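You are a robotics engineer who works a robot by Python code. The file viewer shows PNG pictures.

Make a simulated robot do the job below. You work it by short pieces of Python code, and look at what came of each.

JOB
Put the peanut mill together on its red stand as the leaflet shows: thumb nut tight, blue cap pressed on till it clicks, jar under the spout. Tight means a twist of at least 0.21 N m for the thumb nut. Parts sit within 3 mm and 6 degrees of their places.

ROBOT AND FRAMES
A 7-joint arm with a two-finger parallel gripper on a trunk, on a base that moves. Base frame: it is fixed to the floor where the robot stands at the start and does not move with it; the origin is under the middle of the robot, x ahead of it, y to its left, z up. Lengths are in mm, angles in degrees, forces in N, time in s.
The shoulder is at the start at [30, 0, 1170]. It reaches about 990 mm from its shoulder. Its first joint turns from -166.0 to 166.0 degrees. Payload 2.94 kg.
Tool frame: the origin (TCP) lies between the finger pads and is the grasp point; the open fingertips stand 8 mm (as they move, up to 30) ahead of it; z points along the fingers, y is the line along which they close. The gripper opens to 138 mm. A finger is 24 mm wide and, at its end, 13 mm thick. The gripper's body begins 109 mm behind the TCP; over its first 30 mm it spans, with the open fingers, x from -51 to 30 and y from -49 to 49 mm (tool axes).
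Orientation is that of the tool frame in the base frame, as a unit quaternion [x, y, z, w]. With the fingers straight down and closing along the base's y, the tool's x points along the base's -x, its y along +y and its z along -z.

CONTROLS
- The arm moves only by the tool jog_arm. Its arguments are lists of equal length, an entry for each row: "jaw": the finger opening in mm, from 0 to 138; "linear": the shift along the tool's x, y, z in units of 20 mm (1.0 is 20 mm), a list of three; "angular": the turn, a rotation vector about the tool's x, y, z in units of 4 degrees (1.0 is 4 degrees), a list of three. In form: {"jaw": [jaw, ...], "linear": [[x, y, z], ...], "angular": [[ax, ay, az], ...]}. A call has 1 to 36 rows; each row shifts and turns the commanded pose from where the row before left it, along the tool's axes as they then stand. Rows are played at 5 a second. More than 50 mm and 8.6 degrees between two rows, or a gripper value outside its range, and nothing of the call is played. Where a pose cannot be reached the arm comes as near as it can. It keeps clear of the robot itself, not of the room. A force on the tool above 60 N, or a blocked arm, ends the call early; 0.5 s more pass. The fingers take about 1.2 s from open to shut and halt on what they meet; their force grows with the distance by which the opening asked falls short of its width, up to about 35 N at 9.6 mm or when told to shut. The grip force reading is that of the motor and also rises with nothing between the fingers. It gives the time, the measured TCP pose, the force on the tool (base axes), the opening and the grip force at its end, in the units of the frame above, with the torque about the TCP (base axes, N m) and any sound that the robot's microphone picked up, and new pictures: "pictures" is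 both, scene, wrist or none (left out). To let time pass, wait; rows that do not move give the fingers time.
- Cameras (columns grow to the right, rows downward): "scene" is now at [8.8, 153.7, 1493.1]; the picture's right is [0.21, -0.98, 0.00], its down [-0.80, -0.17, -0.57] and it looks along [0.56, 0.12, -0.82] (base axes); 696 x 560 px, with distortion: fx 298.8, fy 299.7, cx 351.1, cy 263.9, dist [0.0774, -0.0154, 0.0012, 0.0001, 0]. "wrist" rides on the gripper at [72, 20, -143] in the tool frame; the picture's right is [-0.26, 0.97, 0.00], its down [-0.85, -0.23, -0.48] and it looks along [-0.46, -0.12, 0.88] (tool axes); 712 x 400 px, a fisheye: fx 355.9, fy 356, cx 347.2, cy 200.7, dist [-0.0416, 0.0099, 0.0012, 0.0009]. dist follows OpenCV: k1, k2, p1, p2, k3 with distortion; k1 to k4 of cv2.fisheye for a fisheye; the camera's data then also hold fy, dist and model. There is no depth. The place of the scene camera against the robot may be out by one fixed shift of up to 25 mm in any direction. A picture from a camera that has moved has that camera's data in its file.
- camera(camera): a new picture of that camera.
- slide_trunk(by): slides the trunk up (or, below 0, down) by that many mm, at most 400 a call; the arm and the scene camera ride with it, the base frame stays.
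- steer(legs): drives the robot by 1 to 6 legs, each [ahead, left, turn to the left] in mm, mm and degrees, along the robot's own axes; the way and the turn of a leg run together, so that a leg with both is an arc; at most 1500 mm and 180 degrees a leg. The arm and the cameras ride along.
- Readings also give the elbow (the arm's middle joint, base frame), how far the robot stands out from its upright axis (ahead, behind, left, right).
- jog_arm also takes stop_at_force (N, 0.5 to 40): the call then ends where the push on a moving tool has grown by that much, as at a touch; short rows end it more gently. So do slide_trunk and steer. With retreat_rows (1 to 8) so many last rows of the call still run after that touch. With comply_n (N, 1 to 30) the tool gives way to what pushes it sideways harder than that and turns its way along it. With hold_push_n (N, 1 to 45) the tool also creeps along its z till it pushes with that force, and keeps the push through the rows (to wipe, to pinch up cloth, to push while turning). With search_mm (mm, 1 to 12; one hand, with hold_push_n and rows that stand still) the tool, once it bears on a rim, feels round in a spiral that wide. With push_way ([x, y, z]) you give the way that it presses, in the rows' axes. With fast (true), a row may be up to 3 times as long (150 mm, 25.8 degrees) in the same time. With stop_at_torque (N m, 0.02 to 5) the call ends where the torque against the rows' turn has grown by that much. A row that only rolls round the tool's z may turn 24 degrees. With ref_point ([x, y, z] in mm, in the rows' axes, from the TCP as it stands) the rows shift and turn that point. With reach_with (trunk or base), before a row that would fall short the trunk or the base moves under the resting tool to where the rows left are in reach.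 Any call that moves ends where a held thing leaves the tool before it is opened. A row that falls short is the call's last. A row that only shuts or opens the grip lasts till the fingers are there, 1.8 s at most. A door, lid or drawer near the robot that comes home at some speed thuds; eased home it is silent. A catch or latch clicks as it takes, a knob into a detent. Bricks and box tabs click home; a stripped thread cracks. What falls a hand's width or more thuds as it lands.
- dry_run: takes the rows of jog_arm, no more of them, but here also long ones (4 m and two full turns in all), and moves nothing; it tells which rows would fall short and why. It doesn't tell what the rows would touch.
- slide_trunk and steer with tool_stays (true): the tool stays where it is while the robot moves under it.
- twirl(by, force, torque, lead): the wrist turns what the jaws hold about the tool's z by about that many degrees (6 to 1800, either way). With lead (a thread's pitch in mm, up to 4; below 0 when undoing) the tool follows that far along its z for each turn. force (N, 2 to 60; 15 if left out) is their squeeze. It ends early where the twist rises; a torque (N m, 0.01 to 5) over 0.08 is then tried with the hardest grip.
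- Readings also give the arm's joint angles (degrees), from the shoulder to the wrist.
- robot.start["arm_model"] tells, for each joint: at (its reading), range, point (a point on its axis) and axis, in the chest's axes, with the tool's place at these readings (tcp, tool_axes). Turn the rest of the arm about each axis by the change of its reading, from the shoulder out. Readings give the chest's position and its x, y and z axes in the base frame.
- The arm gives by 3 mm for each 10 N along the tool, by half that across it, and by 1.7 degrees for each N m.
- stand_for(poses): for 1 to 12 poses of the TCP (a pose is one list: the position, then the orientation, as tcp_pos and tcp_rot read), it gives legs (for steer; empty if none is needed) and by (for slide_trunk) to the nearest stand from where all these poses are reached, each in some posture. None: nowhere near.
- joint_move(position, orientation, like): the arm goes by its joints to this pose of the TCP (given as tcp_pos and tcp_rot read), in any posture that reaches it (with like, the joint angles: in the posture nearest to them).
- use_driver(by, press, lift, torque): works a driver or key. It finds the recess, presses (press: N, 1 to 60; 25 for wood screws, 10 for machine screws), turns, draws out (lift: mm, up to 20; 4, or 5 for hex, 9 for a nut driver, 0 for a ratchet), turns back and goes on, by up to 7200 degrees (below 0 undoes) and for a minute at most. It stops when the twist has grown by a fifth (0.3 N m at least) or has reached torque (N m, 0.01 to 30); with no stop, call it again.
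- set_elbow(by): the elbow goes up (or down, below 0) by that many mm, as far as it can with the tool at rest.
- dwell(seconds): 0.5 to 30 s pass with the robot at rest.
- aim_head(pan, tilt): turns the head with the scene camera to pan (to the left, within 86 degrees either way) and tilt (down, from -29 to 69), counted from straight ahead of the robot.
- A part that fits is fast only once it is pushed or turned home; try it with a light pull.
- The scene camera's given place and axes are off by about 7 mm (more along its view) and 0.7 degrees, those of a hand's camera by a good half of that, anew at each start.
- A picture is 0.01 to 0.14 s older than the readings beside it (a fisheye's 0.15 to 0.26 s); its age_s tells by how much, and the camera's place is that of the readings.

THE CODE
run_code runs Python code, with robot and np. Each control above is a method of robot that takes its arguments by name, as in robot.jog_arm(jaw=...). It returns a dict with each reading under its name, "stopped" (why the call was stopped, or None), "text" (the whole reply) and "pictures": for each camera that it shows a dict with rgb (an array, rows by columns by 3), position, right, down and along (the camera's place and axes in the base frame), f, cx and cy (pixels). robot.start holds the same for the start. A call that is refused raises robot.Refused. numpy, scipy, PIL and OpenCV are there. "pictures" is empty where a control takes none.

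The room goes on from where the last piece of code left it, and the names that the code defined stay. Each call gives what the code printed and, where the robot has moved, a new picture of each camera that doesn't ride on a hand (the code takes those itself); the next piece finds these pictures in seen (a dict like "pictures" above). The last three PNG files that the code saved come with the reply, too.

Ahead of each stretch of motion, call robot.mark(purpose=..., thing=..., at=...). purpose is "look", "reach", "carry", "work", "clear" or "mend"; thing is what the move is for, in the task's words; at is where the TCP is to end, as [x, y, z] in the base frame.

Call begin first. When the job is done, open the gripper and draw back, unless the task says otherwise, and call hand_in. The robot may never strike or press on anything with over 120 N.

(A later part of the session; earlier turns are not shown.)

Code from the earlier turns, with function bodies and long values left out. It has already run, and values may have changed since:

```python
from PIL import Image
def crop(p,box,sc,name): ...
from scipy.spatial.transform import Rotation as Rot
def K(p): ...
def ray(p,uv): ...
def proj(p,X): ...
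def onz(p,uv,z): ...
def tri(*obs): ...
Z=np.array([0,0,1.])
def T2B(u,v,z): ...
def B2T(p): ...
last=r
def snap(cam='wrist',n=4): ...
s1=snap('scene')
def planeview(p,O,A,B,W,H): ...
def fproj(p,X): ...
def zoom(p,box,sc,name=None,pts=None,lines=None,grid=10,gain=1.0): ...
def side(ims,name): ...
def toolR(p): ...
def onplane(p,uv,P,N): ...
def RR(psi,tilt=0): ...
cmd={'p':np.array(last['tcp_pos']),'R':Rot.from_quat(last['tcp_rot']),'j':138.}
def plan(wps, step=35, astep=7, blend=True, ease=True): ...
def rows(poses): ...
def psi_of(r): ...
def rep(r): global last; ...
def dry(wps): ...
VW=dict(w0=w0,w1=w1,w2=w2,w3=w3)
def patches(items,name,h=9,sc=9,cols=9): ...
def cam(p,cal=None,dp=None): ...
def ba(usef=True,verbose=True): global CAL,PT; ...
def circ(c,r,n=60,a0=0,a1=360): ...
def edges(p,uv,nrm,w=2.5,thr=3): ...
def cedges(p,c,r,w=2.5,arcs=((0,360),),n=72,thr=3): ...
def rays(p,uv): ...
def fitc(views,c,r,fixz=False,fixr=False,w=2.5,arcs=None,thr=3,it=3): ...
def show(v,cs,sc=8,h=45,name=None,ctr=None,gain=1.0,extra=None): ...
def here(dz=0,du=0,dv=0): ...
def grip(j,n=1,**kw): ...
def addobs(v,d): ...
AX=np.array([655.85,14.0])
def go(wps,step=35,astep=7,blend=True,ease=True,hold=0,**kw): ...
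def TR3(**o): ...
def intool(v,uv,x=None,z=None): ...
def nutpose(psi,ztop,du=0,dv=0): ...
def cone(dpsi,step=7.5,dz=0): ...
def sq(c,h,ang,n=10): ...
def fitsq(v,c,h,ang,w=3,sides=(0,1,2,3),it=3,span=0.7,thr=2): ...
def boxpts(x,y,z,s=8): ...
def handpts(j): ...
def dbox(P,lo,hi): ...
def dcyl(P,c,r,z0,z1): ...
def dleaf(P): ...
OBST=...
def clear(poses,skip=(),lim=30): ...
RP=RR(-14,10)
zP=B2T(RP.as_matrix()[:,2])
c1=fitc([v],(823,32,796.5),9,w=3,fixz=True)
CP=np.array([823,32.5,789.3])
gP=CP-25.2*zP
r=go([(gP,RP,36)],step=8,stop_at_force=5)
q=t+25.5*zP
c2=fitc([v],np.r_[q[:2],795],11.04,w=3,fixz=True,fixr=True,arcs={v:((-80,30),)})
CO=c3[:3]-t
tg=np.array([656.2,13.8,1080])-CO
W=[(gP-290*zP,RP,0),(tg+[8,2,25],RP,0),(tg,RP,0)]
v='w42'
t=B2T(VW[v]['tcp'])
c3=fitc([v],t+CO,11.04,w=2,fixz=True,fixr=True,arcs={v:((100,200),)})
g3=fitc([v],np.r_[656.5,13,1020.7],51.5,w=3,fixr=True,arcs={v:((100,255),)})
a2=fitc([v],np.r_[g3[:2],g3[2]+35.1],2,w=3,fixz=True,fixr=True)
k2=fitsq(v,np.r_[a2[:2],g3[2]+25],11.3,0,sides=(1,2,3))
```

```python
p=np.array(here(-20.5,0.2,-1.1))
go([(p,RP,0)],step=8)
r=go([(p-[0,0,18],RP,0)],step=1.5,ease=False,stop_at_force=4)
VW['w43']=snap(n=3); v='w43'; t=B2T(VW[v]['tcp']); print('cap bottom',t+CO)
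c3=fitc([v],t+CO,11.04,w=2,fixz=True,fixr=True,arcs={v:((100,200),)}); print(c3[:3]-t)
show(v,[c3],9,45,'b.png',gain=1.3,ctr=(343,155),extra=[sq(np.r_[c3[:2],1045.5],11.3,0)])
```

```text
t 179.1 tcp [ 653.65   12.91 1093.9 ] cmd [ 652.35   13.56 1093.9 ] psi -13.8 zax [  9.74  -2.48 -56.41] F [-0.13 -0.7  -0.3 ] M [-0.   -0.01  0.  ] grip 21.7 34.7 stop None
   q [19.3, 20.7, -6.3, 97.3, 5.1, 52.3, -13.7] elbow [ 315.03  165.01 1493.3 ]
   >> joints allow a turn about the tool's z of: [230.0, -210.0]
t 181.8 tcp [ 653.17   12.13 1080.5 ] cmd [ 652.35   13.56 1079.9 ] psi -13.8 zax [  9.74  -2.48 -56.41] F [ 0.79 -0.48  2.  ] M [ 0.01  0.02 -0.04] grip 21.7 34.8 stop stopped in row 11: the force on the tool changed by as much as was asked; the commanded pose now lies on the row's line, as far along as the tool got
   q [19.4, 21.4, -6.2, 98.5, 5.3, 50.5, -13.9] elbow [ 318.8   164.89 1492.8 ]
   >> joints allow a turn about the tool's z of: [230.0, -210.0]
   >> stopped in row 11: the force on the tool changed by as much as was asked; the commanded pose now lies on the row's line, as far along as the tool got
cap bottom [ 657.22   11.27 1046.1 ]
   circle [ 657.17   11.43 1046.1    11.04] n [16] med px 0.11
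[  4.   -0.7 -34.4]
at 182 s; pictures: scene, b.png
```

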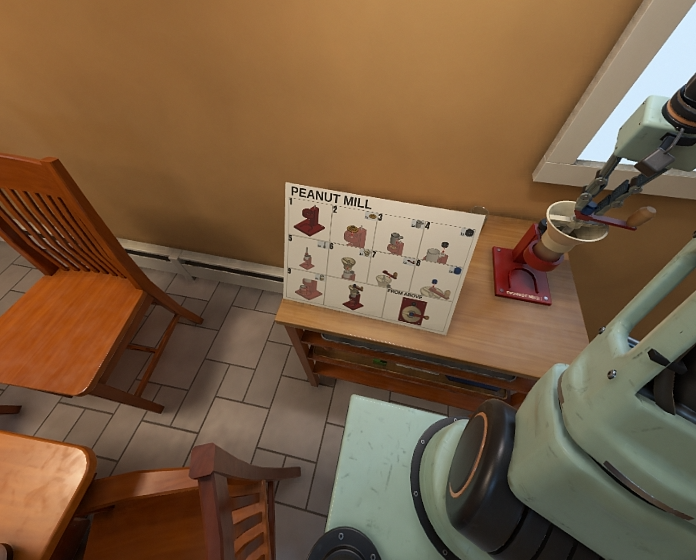

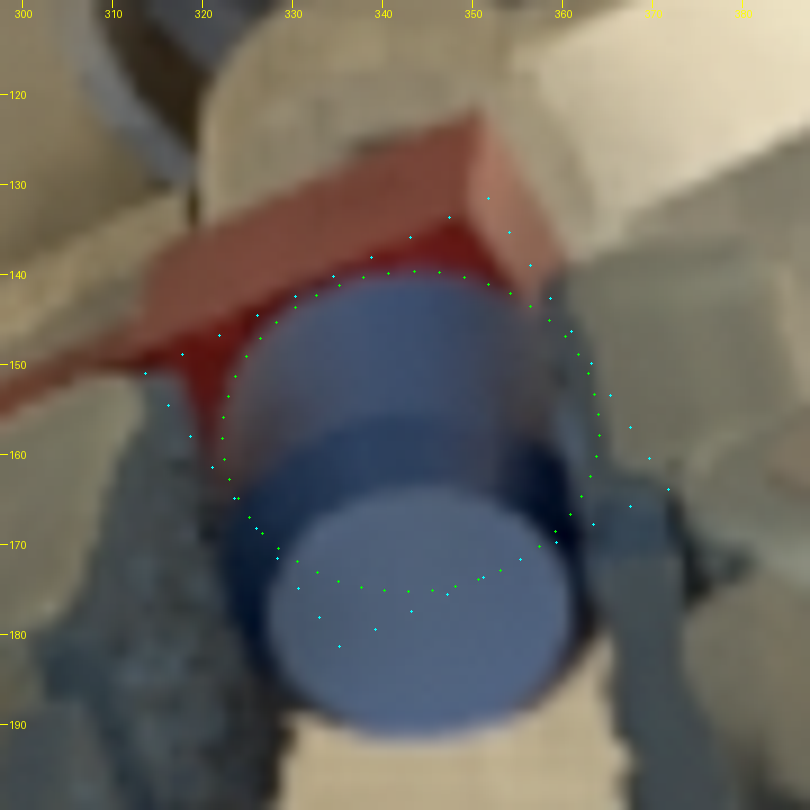

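```python
robot.mark(purpose='work',thing='blue cap',at=T2B(652.4,13.5,1079).tolist())
r=grip(0,6,hold_push_n=20,push_way=cmd['R'].inv().apply(-Z).tolist())
print(r.keys())
VW['w44']=snap(n=3); v='w44'; t=B2T(VW[v]['tcp']); print('cap bottom',t+CO)
c3=fitc([v],t+CO,11.04,w=2,fixz=True,fixr=True,arcs={v:((100,200),)}); print(c3[:3]-t)
show(v,[c3],9,45,'b.png',gain=1.3,ctr=(343,155))
```

```text
t 183.2 tcp [ 653.58   13.04 1079.5 ] cmd [ 652.35   13.56 1079.9 ] psi -13.9 zax [ 10.28  -2.65 -56.31] F [-0.75  0.89 20.1 ] M [ 0.03 -0.06 -0.02] grip 21.7 35.1 stop None
   q [19.5, 21.5, -6.2, 98.9, 5.5, 49.3, -14.1] elbow [ 319.3   163.56 1489.9 ]
   >> mean force: [-0.69, 0.34, 14.72]
   >> joints allow a turn about the tool's z of: [230.0, -210.0]
   >> heard: snap
dict_keys(['stopped', 'text', 'clock', 'tcp_pos', 'tcp_rot', 'force', 'mean force', 'moment', 'grip_width', 'grip_force', 'joint angles', 'elbow', "joints allow a turn about the tool's z of", 'trunk travel left (down, up)', 'robot x, y, heading', 'stands out', 'chest position', 'chest axes', 'head pan, tilt', 'heard', 'pictures'])
cap bottom [ 657.64   12.18 1045.1 ]
   circle [ 657.95   12.09 1045.1    11.04] n [17] med px 0.09
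[  4.37  -0.95 -34.4 ]
at 183 s; pictures: scene, b.png
```

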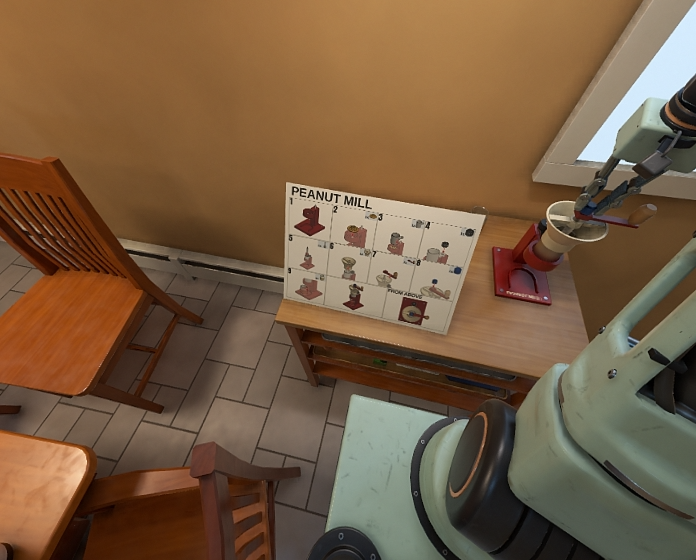

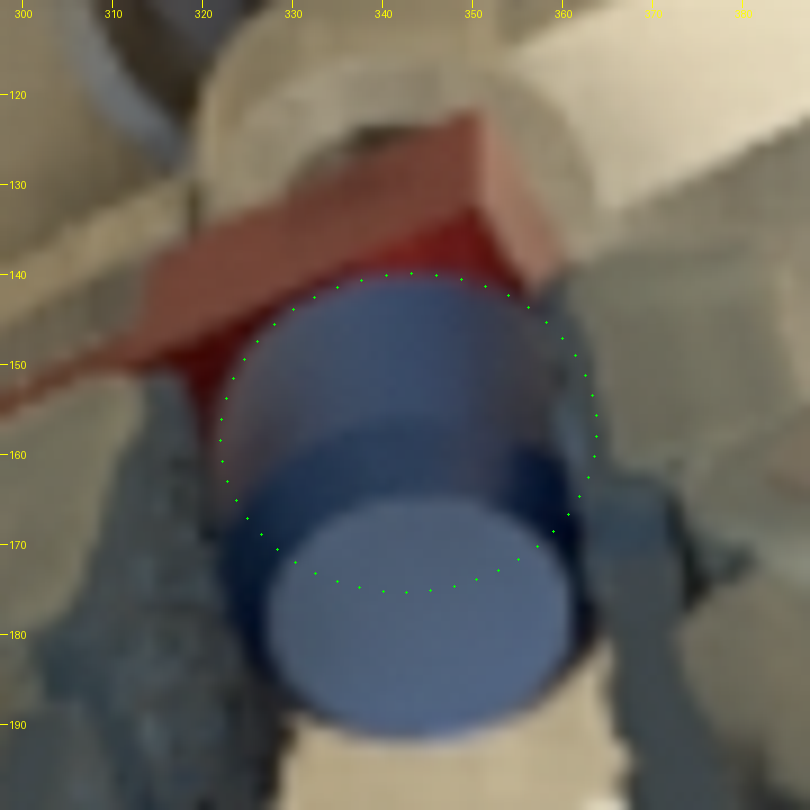

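```python
cmd['p']=T2B(652.35,13.56,1074)
r=go([(here(8),RP,0)],step=2,ease=False,hold=3)
```

```text
t 184.7 tcp [ 653.04   12.7  1079.5 ] cmd [ 652.35   13.56 1082.  ] psi -13.9 zax [ 10.06  -2.58 -56.35] F [1.36 0.91 3.9 ] M [ 0.01 -0.09  0.  ] grip 21.7 34.7 stop None
   q [19.6, 21.5, -6.2, 98.7, 5.5, 49.9, -14.2] elbow [ 317.38  165.69 1490.  ]
   >> mean force: [0.58, 0.45, 3.2]
   >> joints allow a turn about the tool's z of: [230.0, -210.0]
at 185 s; pictures: scene
```

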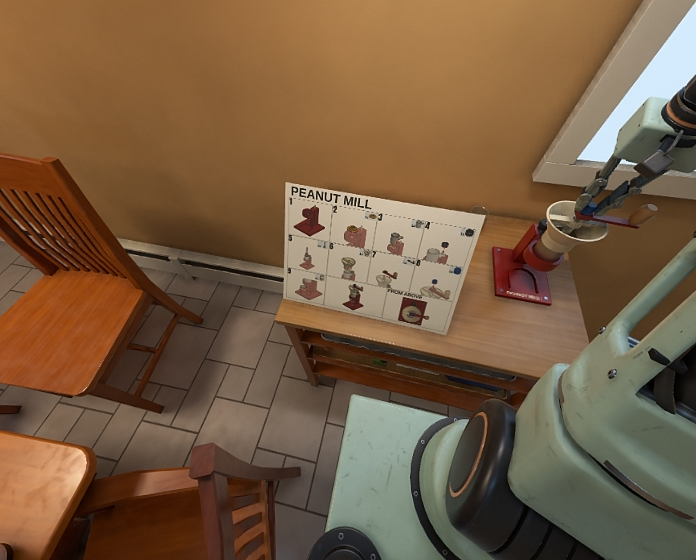

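```python
cmd['p']=T2B(652.35,13.56,1078)
r=go([(here(3.0),RP,0)],step=1.5,ease=False,hold=4)
```

```text
t 186.0 tcp [ 653.3    13.45 1079.5 ] cmd [ 652.35   13.56 1081.  ] psi -13.8 zax [  9.64  -2.45 -56.43] F [-0.13 -0.7  -2.7 ] M [-0.01  0.    0.  ] grip 21.7 34.8 stop None
   q [19.4, 21.6, -6.2, 98.5, 5.3, 50.3, -14.0] elbow [ 318.35  163.88 1490.6 ]
   >> mean force: [0.47, -0.21, -2.61]
   >> joints allow a turn about the tool's z of: [230.0, -210.0]
at 186 s; pictures: scene
```

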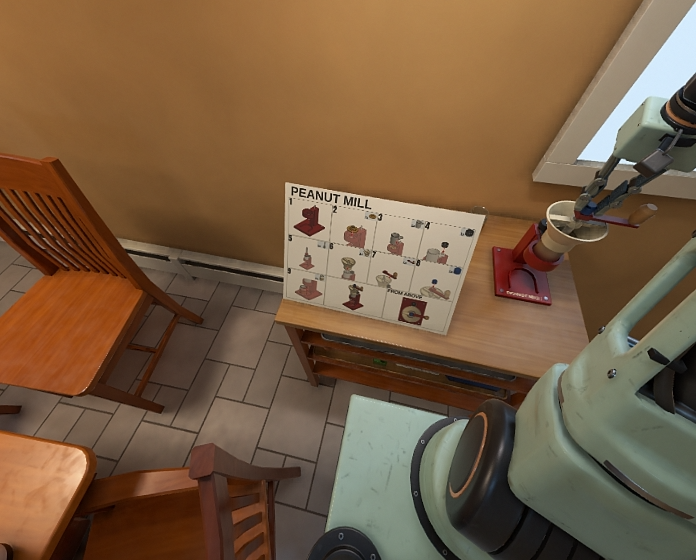

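```python
j1=fitc(['w6','w22','w40'],(823,135.5,848),24.5,w=2)
js=[j1,np.r_[j1[:2],781,27],np.r_[j1[:2],833,27.5]]
side([show('w40',js,5,80,gain=1.2,ctr=(522,88)),show('w14',js,6,66,ctr=(140,200))],'a.png')
def urail(z,r,u0=620):
    return np.r_[circ(np.r_[AX,z],r,24,-90,90),[T2B(u,AX[1]+s*r,z) for u in np.linspace(u0,656,8) for s in(1,-1)]]
def rect(u0,u1,v0,v1,z): return np.array([T2B(u,v,z) for u in np.linspace(u0,u1,20) for v in(v0,v1)]+[T2B(u,v,z) for v in np.linspace(v0,v1,20) for u in(u0,u1)])
ex=[urail(793,29),urail(798,29),rect(596,755,-50,78,793)]
C=[np.r_[AX,883,37],np.r_[AX,868,11]]
side([show('w10',C,5,85,ctr=(75,225),extra=ex,gain=1.5),show('w1',C,8,50,ctr=(250,175),extra=ex,gain=1.5)],'b.png')
side([zoom(VW['w4'],(0,0,200,110),4,gain=1.6),zoom(VW['w22'],(100,165,260,320),5,gain=1.6)],'c.png')
sp=fitc(['w1','w6'],np.r_[AX,872],10,w=3,arcs={'w1':((-110,10),),'w6':((70,270),)})
```

```text
circle [822.82 135.6  849.9   23.87] n [65, 66, 58] med px 0.41
   circle [656.06  14.23 876.98   9.69] n [24, 40] med px 0.12
at 186 s; pictures: a.png, b.png, c.png
```

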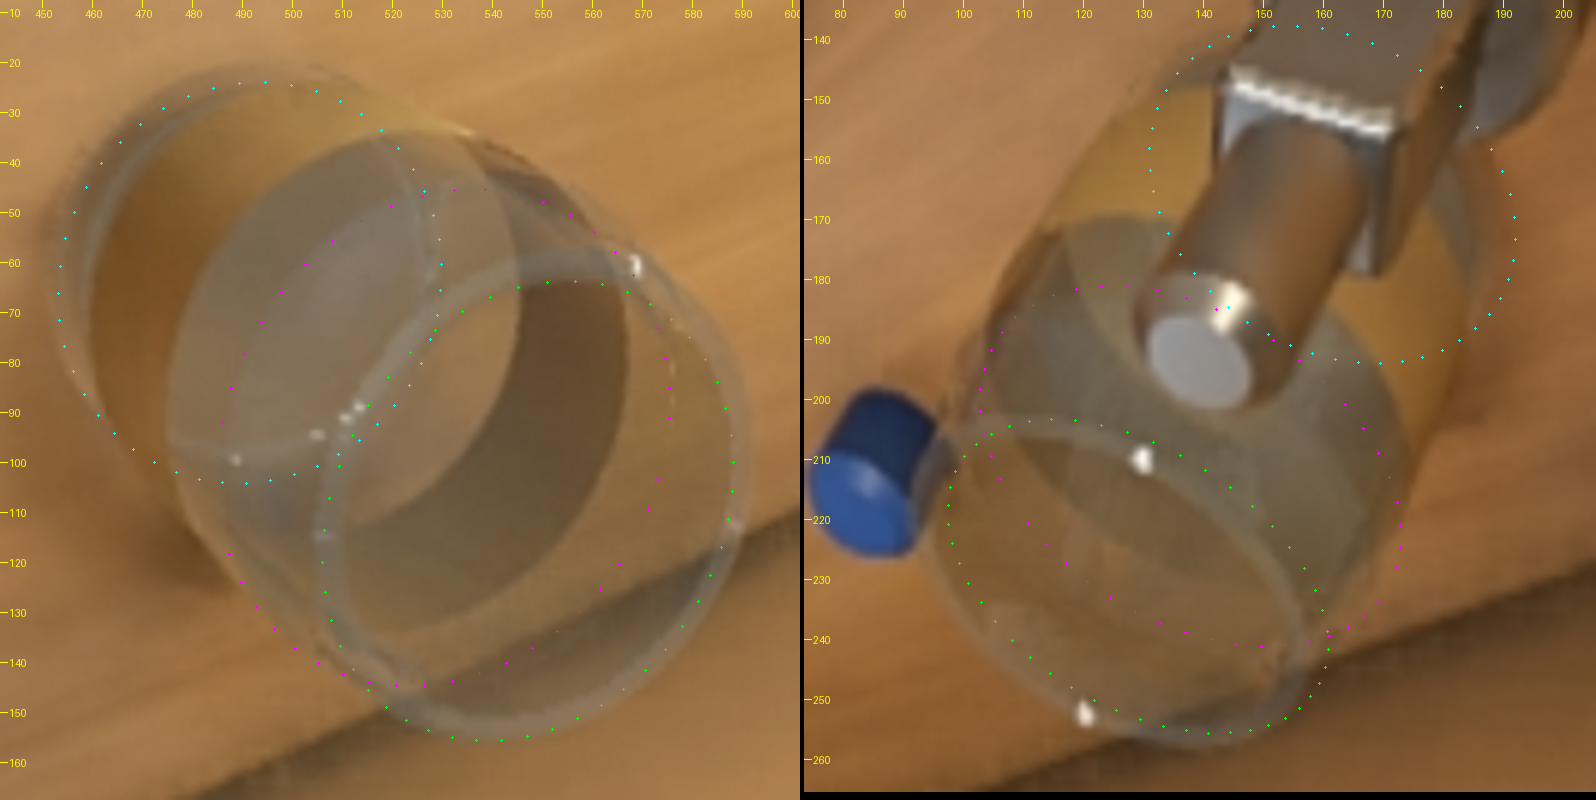

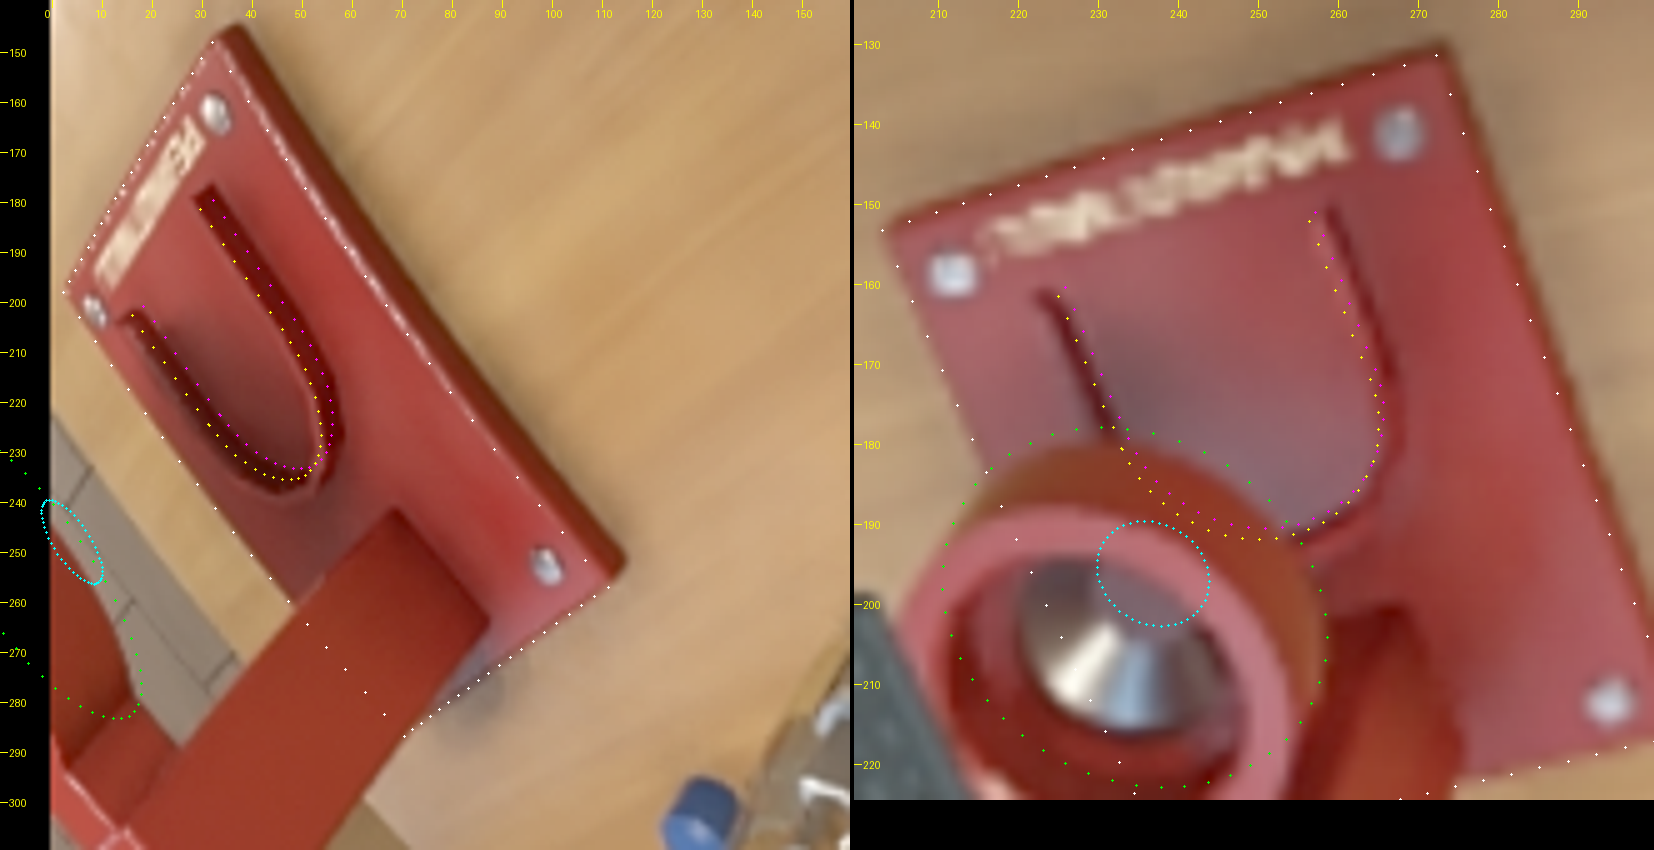

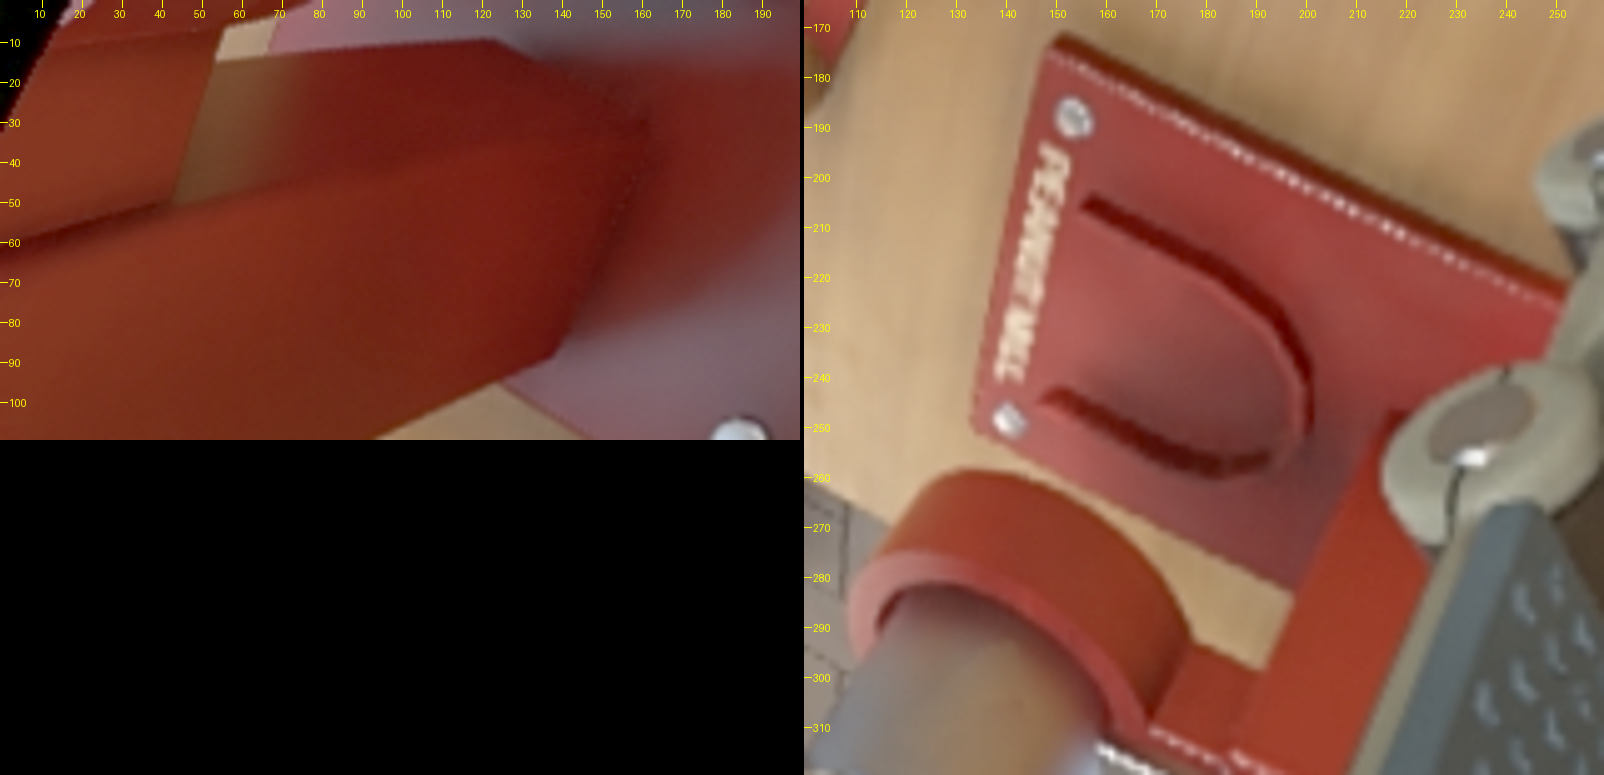

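```python
AM=robot.start['arm_model']; CHP=np.array(last['chest position']); CHR=np.array(last['chest axes']).T
def fk(q):
    R=np.eye(3);t=np.zeros(3);pts=[]
    for i in range(7):
        p=np.array(AM['point'][i]);a=np.array(AM['axis'][i]); pts.append(R@p+t)
        Ri=Rot.from_rotvec(a*np.radians(q[i]-AM['at'][i])).as_matrix(); t=R@(p-Ri@p)+t; R=R@Ri
    return CHR@(R@np.array(AM['tcp'])+t)+CHP,Rot.from_matrix(CHR@R@np.array(AM['tool_axes']).T),np.array(pts)@CHR.T+CHP
print(B2T(fk(last['joint angles'])[0]),B2T(fk(last['joint angles'])[2]))
def ik(q,p,R):
    q=np.array(q,float)
    for it in range(12):
        f=lambda q:(lambda a:np.r_[(p-a[0])/5,np.degrees((R*a[1].inv()).as_rotvec())])(fk(q))
        e=f(q)
        if np.abs(e).max()<0.05: break
        J=np.stack([(e-f(q+0.01*np.eye(7)[i]))/0.01 for i in range(7)],1); q=q+J.T@np.linalg.solve(J@J.T+0.001*np.eye(6),e)
    return q
def preview(ps,q,every=4):
    m=(99,)
    for i,(p,R,j) in enumerate(ps):
        q=ik(q,p,R); P=B2T(fk(q)[2]); L=P[4]+np.linspace(-0.4,1,20)[:,None]*(P[5]-P[4]); d=min((f(L).min(),k) for k,f in OBST.items())
        if i%every==0 or i==len(ps)-1: print('   ',B2T(p).round(),q.round(),'el',P[3].round(),'forearm axis',round(d[0]),d[1])
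    return q
JC=np.array([822.8,135.6,818]); TJ=42
RJ=RR(-78,TJ); zJ=B2T(RJ.as_matrix()[:,2]); gJ=JC-15*zJ
W1=[((650,14,1135),RP,50),((745,150,1110),RR(-50,25),76),(gJ-150*zJ,RJ,76),(gJ-55*zJ,RJ,76)]
ps=plan(W1+[(gJ,RJ,76)],step=25,astep=5); print(len(plan(W1))); clear(ps[2:]); q=preview(ps,last['joint angles'])
save=dict(cmd)
for psE in (0,-30,-50):
    cmd.update(p=T2B(*gJ),R=RJ,j=56)
    RE=RR(psE,TJ); zE=B2T(RE.as_matrix()[:,2]); gE=np.array([656,14,833])-15*zE
    W2=[(gJ+[-5,0,230],RR(-65,TJ),56),((720,125,1090),RR(-45,TJ),56),((560,70,1060),RE,56),(gE+[-80,0,10],RE,56),(gE,RE,56)]
    ps=plan(W2,step=25,astep=5); print('END',psE); clear(ps,skip=('jar',)); preview(ps,q)
cmd.update(save)
```

```text
[ 652.61   11.96 1077.64] [[ 164.84  220.57 1028.59]
 [ 164.88  220.55 1168.59]
 [ 202.47  207.5  1269.01]
 [ 318.82  163.35 1490.79]
 [ 421.93  114.46 1464.45]
 [ 607.     23.59 1345.53]
 [ 618.75   20.62 1276.59]]
18
   ('fing', 'jar') (9.8, [817.0, 164.0, 850.0])
   ('fing', 'wall') (10.3, [821.0, 145.0, 829.0])
    [ 652.   14. 1091.] [ 19.  21.  -6.  98.   5.  52. -13.] el [ 313.  166. 1494.] forearm axis 259 frame
    [ 674.   48. 1129.] [12. 17. -8. 96.  0. 53.  4.] el [ 301.  188. 1502.] forearm axis 253 frame
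    [ 722.  117. 1116.] [ -5.  21. -12.  96. -12.  47.  43.] el [ 324.  229. 1493.] forearm axis 242 wall
    [ 759.  174. 1067.] [-21.  32. -20.  91. -22.  47.  76.] el [ 373.  289. 1456.] forearm axis 202 wall
    [786. 220. 984.] [-31.  51. -25.  79. -23.  53. 100.] el [ 429.  361. 1372.] forearm axis 158 wall
    [806. 212. 905.] [-29.  66. -26.  67. -22.  56. 108.] el [ 468.  376. 1289.] forearm axis 123 wall
    [819. 152. 836.] [-23.  74. -26.  64. -22.  50. 108.] el [ 495.  349. 1241.] forearm axis 101 leaf
    [821. 145. 829.] [-23.  74. -26.  63. -22.  49. 108.] el [ 498.  345. 1236.] forearm axis 97 leaf
END 0
   ('fing', 'ring') (1.1, [646.0, 14.0, 844.0])
   ('fing', 'hop') (14.8, [561.0, 65.0, 1043.0])
   ('block', 'hop') (17.4, [646.0, 14.0, 844.0])
   ('fing', 'plate') (18.8, [646.0, 14.0, 844.0])
   ('fing', 'crank') (19.0, [618.0, 90.0, 1071.0])
   ('fing', 'col') (19.2, [646.0, 14.0, 844.0])
   ('block', 'barrel') (19.4, [646.0, 14.0, 844.0])
   ('fing', 'wall') (20.3, [820.0, 145.0, 839.0])
   ('fing', 'barrel') (24.7, [646.0, 14.0, 844.0])
   ('body', 'barrel') (29.7, [646.0, 14.0, 844.0])
    [820. 145. 839.] [-23.  73. -27.  64. -22.  49. 108.] el [ 495.  346. 1245.] forearm axis 103 leaf
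    [818. 145. 932.] [-25.  60. -28.  74. -25.  47. 101.] el [ 467.  346. 1322.] forearm axis 129 wall
    [ 816.  145. 1031.] [-26.  48. -28.  79. -28.  48.  93.] el [ 429.  332. 1389.] forearm axis 148 wall
    [ 749.  131. 1081.] [-31.  28. -32. 105. -39.  32.  88.] el [ 340.  308. 1473.] forearm axis 234 leaf
    [ 671.  108. 1081.] [-38.  12. -45. 129. -65.  11.  89.] el [ 259.  264. 1515.] forearm axis 251 leaf
    [ 601.   84. 1068.] [  28.    1.    7.  142. -234.    8.  227.] el [ 200.  206. 1528.] forearm axis 297 leaf
    [ 561.   59. 1019.] [  37.    8.   -1.  146. -249.   26.  218.] el [ 231.  171. 1521.] forearm axis 303 hop
    [564.  33. 924.] [  36.   29.   -5.  143. -229.   38.  192.] el [ 328.   99. 1467.] forearm axis 244 hop
    [593.  14. 851.] [  35.   45.   -6.  134. -223.   43.  186.] el [ 391.   61. 1401.] forearm axis 194 hop
    [646.  14. 844.] [  32.   47.   -3.  126. -221.   38.  190.] el [ 408.   69. 1389.] forearm axis 140 hop
END -30
   ('fing', 'ring') (1.1, [647.0, 19.0, 844.0])
   ('fing', 'col') (3.6, [647.0, 19.0, 844.0])
   ('block', 'hop') (17.4, [647.0, 19.0, 844.0])
   ('fing', 'plate') (18.8, [647.0, 19.0, 844.0])
   ('block', 'barrel') (19.4, [647.0, 19.0, 844.0])
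   ('fing', 'wall') (20.3, [820.0, 145.0, 839.0])
   ('fing', 'crank') (22.2, [636.0, 96.0, 1074.0])
   ('fing', 'hop') (22.6, [613.0, 88.0, 1070.0])
   ('fing', 'barrel') (24.7, [647.0, 19.0, 844.0])
   ('body', 'barrel') (29.7, [647.0, 19.0, 844.0])
    [820. 145. 839.] [-23.  73. -27.  64. -22.  49. 108.] el [ 495.  346. 1245.] forearm axis 103 leaf
    [818. 145. 932.] [-25.  60. -28.  74. -25.  47. 101.] el [ 467.  346. 1322.] forearm axis 129 wall
    [ 816.  145. 1030.] [-26.  48. -28.  79. -28.  48.  93.] el [ 430.  333. 1388.] forearm axis 148 wall
    [ 751.  132. 1080.] [-31.  28. -32. 105. -39.  32.  88.] el [ 342.  308. 1471.] forearm axis 234 leaf
    [ 659.  104. 1078.] [-41.  13. -45. 128. -63.  17.  96.] el [ 260.  272. 1514.] forearm axis 248 leaf
    [ 570.   73. 1059.] [ -46.   -2.  -58.  146. -113.   15.  127.] el [ 189.  204. 1529.] forearm axis 289 leaf
    [563.  48. 971.] [ -19.   21.  -41.  149. -186.   27.  203.] el [ 318.  252. 1495.] forearm axis 244 leaf
    [567.  24. 875.] [  -8.   44.  -31.  145. -189.   46.  211.] el [ 438.  241. 1405.] forearm axis 202 leaf
    [638.  19. 845.] [  -7.   51.  -28.  131. -187.   38.  214.] el [ 463.  245. 1372.] forearm axis 137 leaf
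    [647.  19. 844.] [  -8.   51.  -28.  130. -187.   37.  214.] el [ 464.  246. 1370.] forearm axis 130 leaf
END -50
   ('fing', 'col') (-4.6, [650.0, 22.0, 844.0])
   ('fing', 'ring') (-0.1, [640.0, 22.0, 845.0])
   ('cam', 'leaf') (1.6, [621.0, 22.0, 848.0])
   ('wrist', 'leaf') (15.9, [650.0, 22.0, 844.0])
   ('fing', 'hop') (16.4, [562.0, 60.0, 1019.0])
   ('block', 'hop') (17.4, [650.0, 22.0, 844.0])
   ('fing', 'barrel') (18.2, [566.0, 38.0, 923.0])
   ('fing', 'plate') (18.8, [650.0, 22.0, 844.0])
   ('block', 'barrel') (19.4, [650.0, 22.0, 844.0])
   ('fing', 'wall') (20.3, [820.0, 145.0, 839.0])
   ('body', 'leaf') (20.5, [621.0, 22.0, 848.0])
   ('fing', 'crank') (28.3, [636.0, 96.0, 1074.0])
   ('body', 'barrel') (29.7, [650.0, 22.0, 844.0])
    [820. 145. 839.] [-23.  73. -27.  64. -22.  49. 108.] el [ 495.  346. 1245.] forearm axis 103 leaf
    [818. 145. 931.] [-25.  60. -28.  74. -25.  47. 101.] el [ 467.  346. 1322.] forearm axis 129 wall
    [ 816.  145. 1030.] [-26.  48. -28.  79. -28.  48.  93.] el [ 430.  333. 1388.] forearm axis 148 wall
    [ 751.  132. 1080.] [-31.  29. -32. 104. -39.  32.  88.] el [ 343.  308. 1471.] forearm axis 234 leaf
    [ 659.  104. 1079.] [-41.  16. -43. 125. -57.  24.  98.] el [ 271.  283. 1509.] forearm axis 243 leaf
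    [ 570.   73. 1059.] [-49.   6. -53. 141. -79.  26. 119.] el [ 223.  246. 1525.] forearm axis 262 leaf
    [564.  49. 971.] [ -30.   24.  -39.  144. -131.   20.  176.] el [ 322.  287. 1487.] forearm axis 203 leaf
    [569.  27. 875.] [ -10.   42.  -21.  140. -151.   33.  198.] el [ 425.  254. 1417.] forearm axis 152 leaf
    [640.  22. 845.] [ -11.   50.  -22.  126. -146.   26.  196.] el [ 457.  265. 1377.] forearm axis 79 leaf
    [650.  22. 844.] [ -11.   51.  -23.  124. -145.   25.  195.] el [ 459.  268. 1373.] forearm axis 71 leaf
at 186 s; pictures: none, as the robot has not moved
```

```python
OBST['ring']=lambda P:dcyl(P,(656,14),37,885,914); OBST['col']=lambda P:np.minimum(dbox(P,(707,-2,780),(745,30,913)),dbox(P,(680,0,885),(710,28,913)))
JC=np.array([822.8,135.6,814]); TJ=45
RJ=RR(-74,TJ); zJ=B2T(RJ.as_matrix()[:,2]); gJ=JC-16*zJ
W1=[((650,14,1135),RP,50),((745,150,1110),RR(-50,25),72),(gJ-150*zJ,RJ,72),(gJ-55*zJ,RJ,72)]
ps=plan(W1+[(gJ,RJ,72)],step=25,astep=5); clear(ps[2:]); q=preview(ps,last['joint angles'],8)
save=dict(cmd)
RE=RR(0,TJ); zE=B2T(RE.as_matrix()[:,2]); gE=np.array([656,14,829.5])-16*zE
def path2(pm): return [(gJ+[-10,0,120],RJ,56),((790,130,1075),RR((pm-74)/2,TJ),56),((730,120,1080),RR(pm,TJ),56),((600,110,1070),RR(pm,TJ),56),((560,70,970),RR(pm/2,TJ),56),(gE+[-85,0,12],RE,56)]
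for pm in (-10,-15,-20,-25,-30):
    cmd.update(p=T2B(*gJ),R=RJ,j=56)
    ps=plan(path2(pm)+[(gE,RE,56)],step=12,astep=3); qq=q;Q=[]
    for p_,R_,_ in ps: qq=ik(qq,p_,R_);Q.append(qq)
    Q=np.array(Q); print(pm,Q.min(0).round(),Q.max(0).round(),Q[-1].round())
    cmd.update(save)
    r=robot.dry_run(**rows([(T2B(*w[0]),w[1],w[2]) for w in W1+[(gJ,RJ,72)]+path2(pm)+[(gE,RE,56)]])); print('   ',r['text'])
print(r.keys())
cmd.update(p=T2B(*gJ),R=RJ,j=56); clear(plan(path2(-20)+[(gE,RE,56)],step=20,astep=4),skip=('jar',)); cmd.update(save)
```

```text
('fing', 'jar') (7.8, [818.0, 153.0, 832.0])
   ('fing', 'wall') (13.6, [820.0, 146.0, 825.0])
    [ 652.   14. 1091.] [ 19.  21.  -6.  98.   5.  52. -13.] el [ 313.  166. 1494.] forearm axis 259 frame
    [ 719.  113. 1117.] [ -4.  20. -12.  96. -11.  47.  40.] el [ 322.  226. 1494.] forearm axis 244 wall
    [775. 216. 991.] [-32.  47. -26.  86. -27.  48.  99.] el [ 413.  360. 1392.] forearm axis 182 wall
    [814. 165. 845.] [-28.  72. -28.  69. -26.  46. 111.] el [ 483.  371. 1251.] forearm axis 92 leaf
    [820. 146. 825.] [-25.  75. -28.  67. -26.  45. 111.] el [ 492.  360. 1235.] forearm axis 83 leaf
-10 [-45.  -0. -64.  67. -66. -75.  22.] [  1.  74. -28. 151. -26.  48. 110.] [ -2.  61. -41. 127. -42. -64.  36.]
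    would fall short: row 10, 11 (row 10: joint 4 at its end (1 is at the shoulder); short by 96.0 mm and 4.0 degrees; another posture of the arm reaches the last pose; with reach_with the robot looks for a place from which the rows are in reach)
-15 [-76.  10. -93.  67. -63. -78.  31.] [ -2.  74. -28. 152. -26.  49. 110.] [ -5.  63. -44. 127. -42. -67.  39.]
    would fall short: row 10, 11 (row 10: joint 4 at its end (1 is at the shoulder); short by 101.0 mm and 7.0 degrees; another posture of the arm reaches the last pose; with reach_with the robot looks for a place from which the rows are in reach)
-20 [-77.  19. -93.  67. -61. -81.  35.] [ -6.  74. -28. 152. -26.  49. 110.] [ -9.  67. -48. 127. -41. -70.  43.]
    would fall short: row 10, 11 (row 10: joint 4 at its end (1 is at the shoulder); short by 97.0 mm and 9.0 degrees; another posture of the arm reaches the last pose; with reach_with the robot looks for a place from which the rows are in reach)
-25 [-78.  21. -93.  67. -62. -85.  38.] [ -9.  74. -28. 153. -26.  49. 110.] [-12.  70. -52. 127. -40. -73.  47.]
    would fall short: row 10, 11 (row 10: joint 4 at its end (1 is at the shoulder); short by 97.0 mm and 10.0 degrees; another posture of the arm reaches the last pose; with reach_with the robot looks for a place from which the rows are in reach)
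-30 [-78.  21. -93.  67. -65. -88.  43.] [-12.  75. -28. 153. -26.  48. 110.] [-15.  74. -55. 127. -39. -76.  51.]
    would fall short: row 10, 11, 12 (row 10: joint 4 at its end (1 is at the shoulder); short by 93.0 mm and 12.0 degrees; another posture of the arm reaches the last pose; with reach_with the robot looks for a place from which the rows are in reach)
dict_keys(['stopped', 'text', 'would fall short', 'pictures'])
   ('fing', 'ring') (7.7, [645.0, 14.0, 841.0])
   ('fing', 'hop') (10.6, [582.0, 92.0, 1025.0])
   ('fing', 'plate') (16.1, [645.0, 14.0, 841.0])
   ('fing', 'wall') (22.0, [819.0, 146.0, 833.0])
   ('block', 'hop') (26.5, [645.0, 14.0, 841.0])
   ('block', 'barrel') (27.0, [645.0, 14.0, 841.0])
at 186 s; pictures: scene
```

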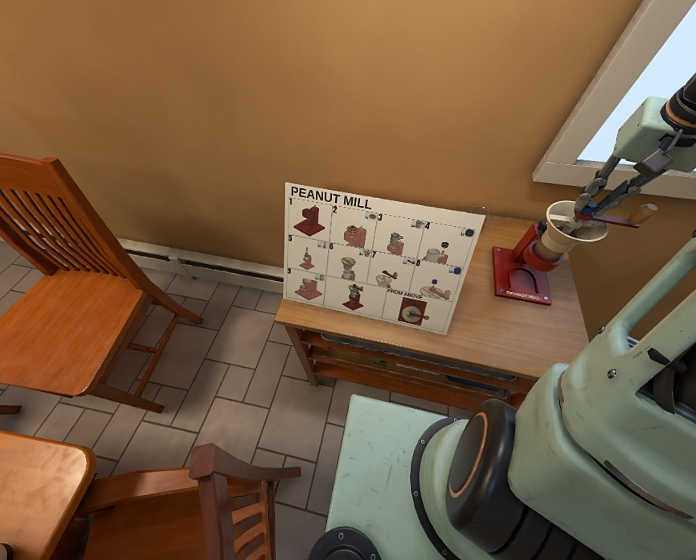

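```python
ims=[]
for v in ('w17','w19','w21','w31'):
    p=cam(v); L=[fproj(p,circ((-90,100,0),283,90)),fproj(p,circ((136,222,0),283,90)),fproj(p,circ((0,0,0),283,90))]
    ims.append(zoom(p,(0,0,712,400),1,lines=L,grid=0,gain=1.3))
o=Image.new('RGB',(1424,800))
for i,im in enumerate(ims): o.paste(im,((i%2)*712,(i//2)*400))
o.save('a.png')
p=cam('w17'); zoom(p,(590,0,712,260),4,'b.png',lines=[fproj(p,circ((-90,100,0),283,90)),fproj(p,circ((136,222,0),283,90))],gain=1.5)
zoom(s1,(0,300,400,560),3,'c.png',lines=[fproj(s1,circ((-90,100,0),283,90)),fproj(s1,circ((136,222,0),283,90))],grid=0)
```

```text
at 186 s; pictures: a.png, b.png, c.png
```

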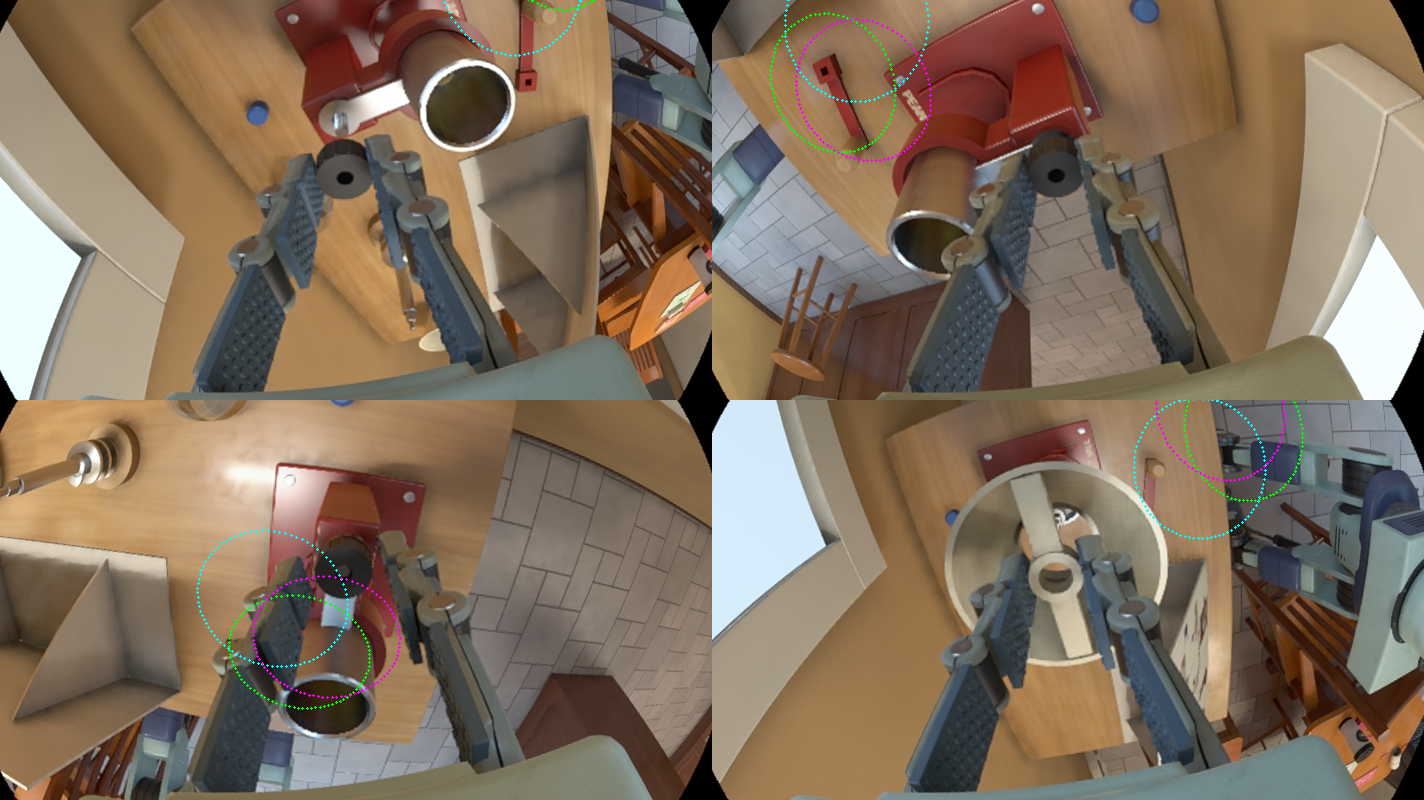

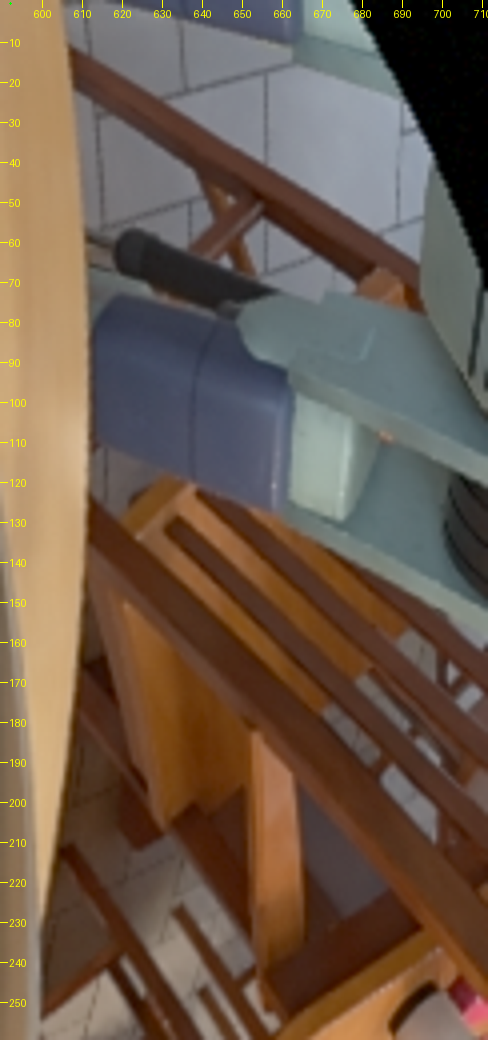

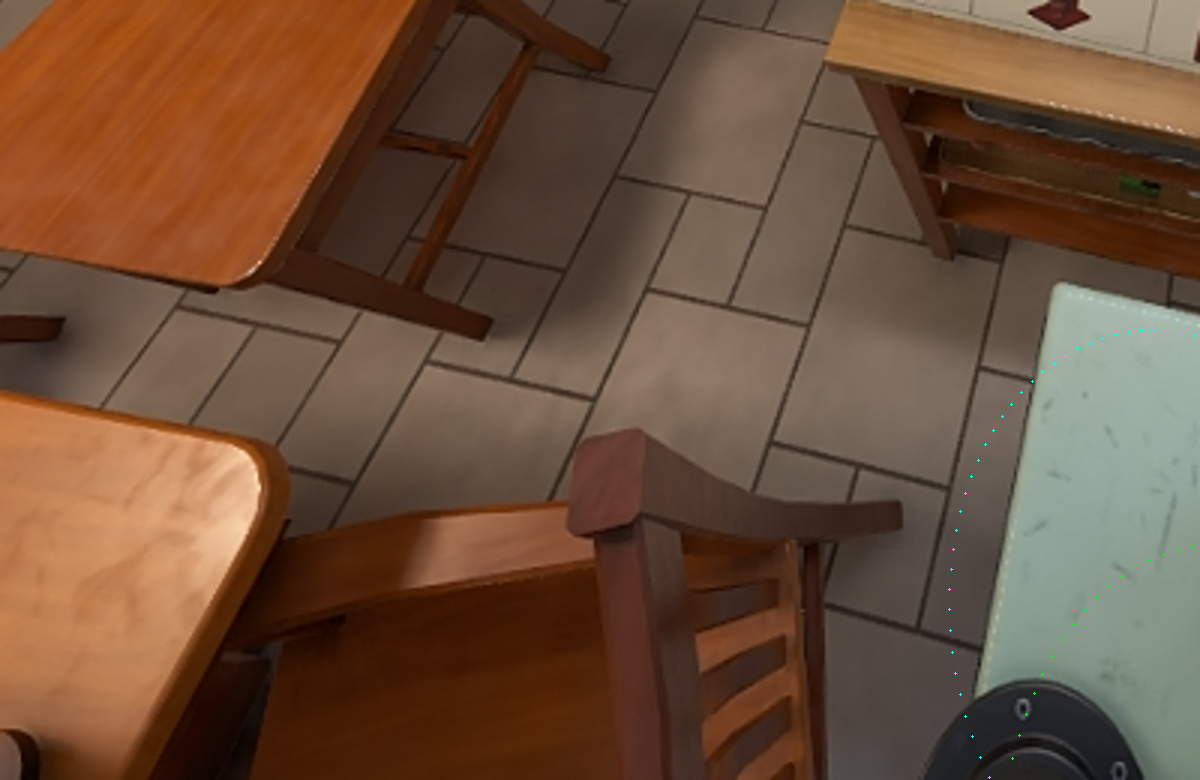

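```python
p=cam('w31'); print([B2T(onz(p,uv,0)).round() for uv in [(571,104),(600,20),(660,25),(680,45),(610,110),(540,120)]])
zoom(p,(490,0,712,200),5,'a.png',lines=[fproj(p,circ((-90,100,0),283,90))],gain=1.3)
save=dict(cmd); CH0=CHP.copy()
cmd.update(p=T2B(*gJ),R=RJ,j=56)
W2=[(gJ+[-12,0,150],RJ,56),((795,140,1075),RR(-40,TJ),56),((790,130,1085),RE,56)]
ps=plan(W2,step=20,astep=4); clear(ps,skip=('jar',)); q2=preview(ps,q,4)
print('base'); ps=[(T2B(790-230*f,130-20*f,1085),RE,56) for f in np.linspace(0,1,20)]+[(T2B(560,110-96*f,1085),RE,56) for f in np.linspace(0,1,10)]+[(T2B(560,14,1085-225*f),RE,56) for f in np.linspace(0,1,20)]; clear(ps,skip=('jar',),lim=40)
print('diag'); ps=[(T2B(790-240*f,130-116*f,1110),RE,56) for f in np.linspace(0,1,20)]; clear(ps,skip=('jar',),lim=50)
CHP=CH0+T2B(-230,-116,-225); cmd.update(p=T2B(560,14,860),R=RE); preview(plan([(gE+[-60,0,0],RE,56),(gE,RE,56)],step=20),q2,2)
CHP=CH0; cmd.update(save)
print(robot.dry_run(**rows([(T2B(*w[0]),w[1],w[2]) for w in W1+[(gJ,RJ,72)]+W2]))['text'])
```

```text
[array([-229.,  423.,    0.]), array([-441.,   65.,    0.]), array([-878.,   92.,    0.]), array([-1055.,   196.,     0.]), array([-471.,  485.,    0.]), array([-58., 468.,   0.])]
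   ('fing', 'wall') (22.0, [819.0, 146.0, 833.0])
    [819. 146. 833.] [-26.  74. -28.  68. -26.  45. 110.] el [ 490.  361. 1242.] forearm axis 88 leaf
    [813. 146. 907.] [-27.  64. -29.  74. -27.  47. 107.] el [ 472.  360. 1299.] forearm axis 132 wall
    [807. 146. 981.] [-28.  55. -30.  79. -28.  48. 102.] el [ 446.  355. 1353.] forearm axis 145 wall
    [ 801.  143. 1028.] [-31.  43. -32.  93. -37.  34.  95.] el [ 402.  342. 1413.] forearm axis 189 leaf
    [ 795.  140. 1072.] [-29.  32. -32. 103. -44.  22.  84.] el [ 360.  311. 1460.] forearm axis 218 leaf
    [ 793.  136. 1079.] [-21.  26. -27. 110. -49.   8.  72.] el [ 341.  273. 1480.] forearm axis 221 leaf
    [ 791.  132. 1083.] [ 11.  21.   4. 112. -52.   2.  52.] el [ 325.  191. 1491.] forearm axis 228 leaf
    [ 790.  130. 1085.] [ 40.  25.  34. 112. -53.   5.  38.] el [ 313.  122. 1483.] forearm axis 236 leaf
base
   ('fing', 'hop') (18.1, [560.0, 14.0, 1026.0])
   ('fing', 'ring') (35.0, [560.0, 14.0, 907.0])
   ('fing', 'leaf') (36.8, [621.0, 115.0, 1085.0])
diag
   ('fing', 'crank') (16.3, [651.0, 63.0, 1110.0])
    [565.  14. 856.] [ 38.  26.  32. 111. -54.   4.  38.] el [  89.    7. 1256.] forearm axis 230 hop
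    [591.  14. 842.] [ 34.  30.  28. 106. -55.   5.  39.] el [ 114.    5. 1242.] forearm axis 204 hop
    [625.  14. 841.] [ 34.  35.  31.  99. -54.   9.  37.] el [ 137.   -8. 1222.] forearm axis 170 hop
    [645.  14. 841.] [ 34.  38.  33.  94. -54.  12.  35.] el [ 149.  -15. 1209.] forearm axis 150 hop
every row is in reach
at 186 s; pictures: scene, a.png
```

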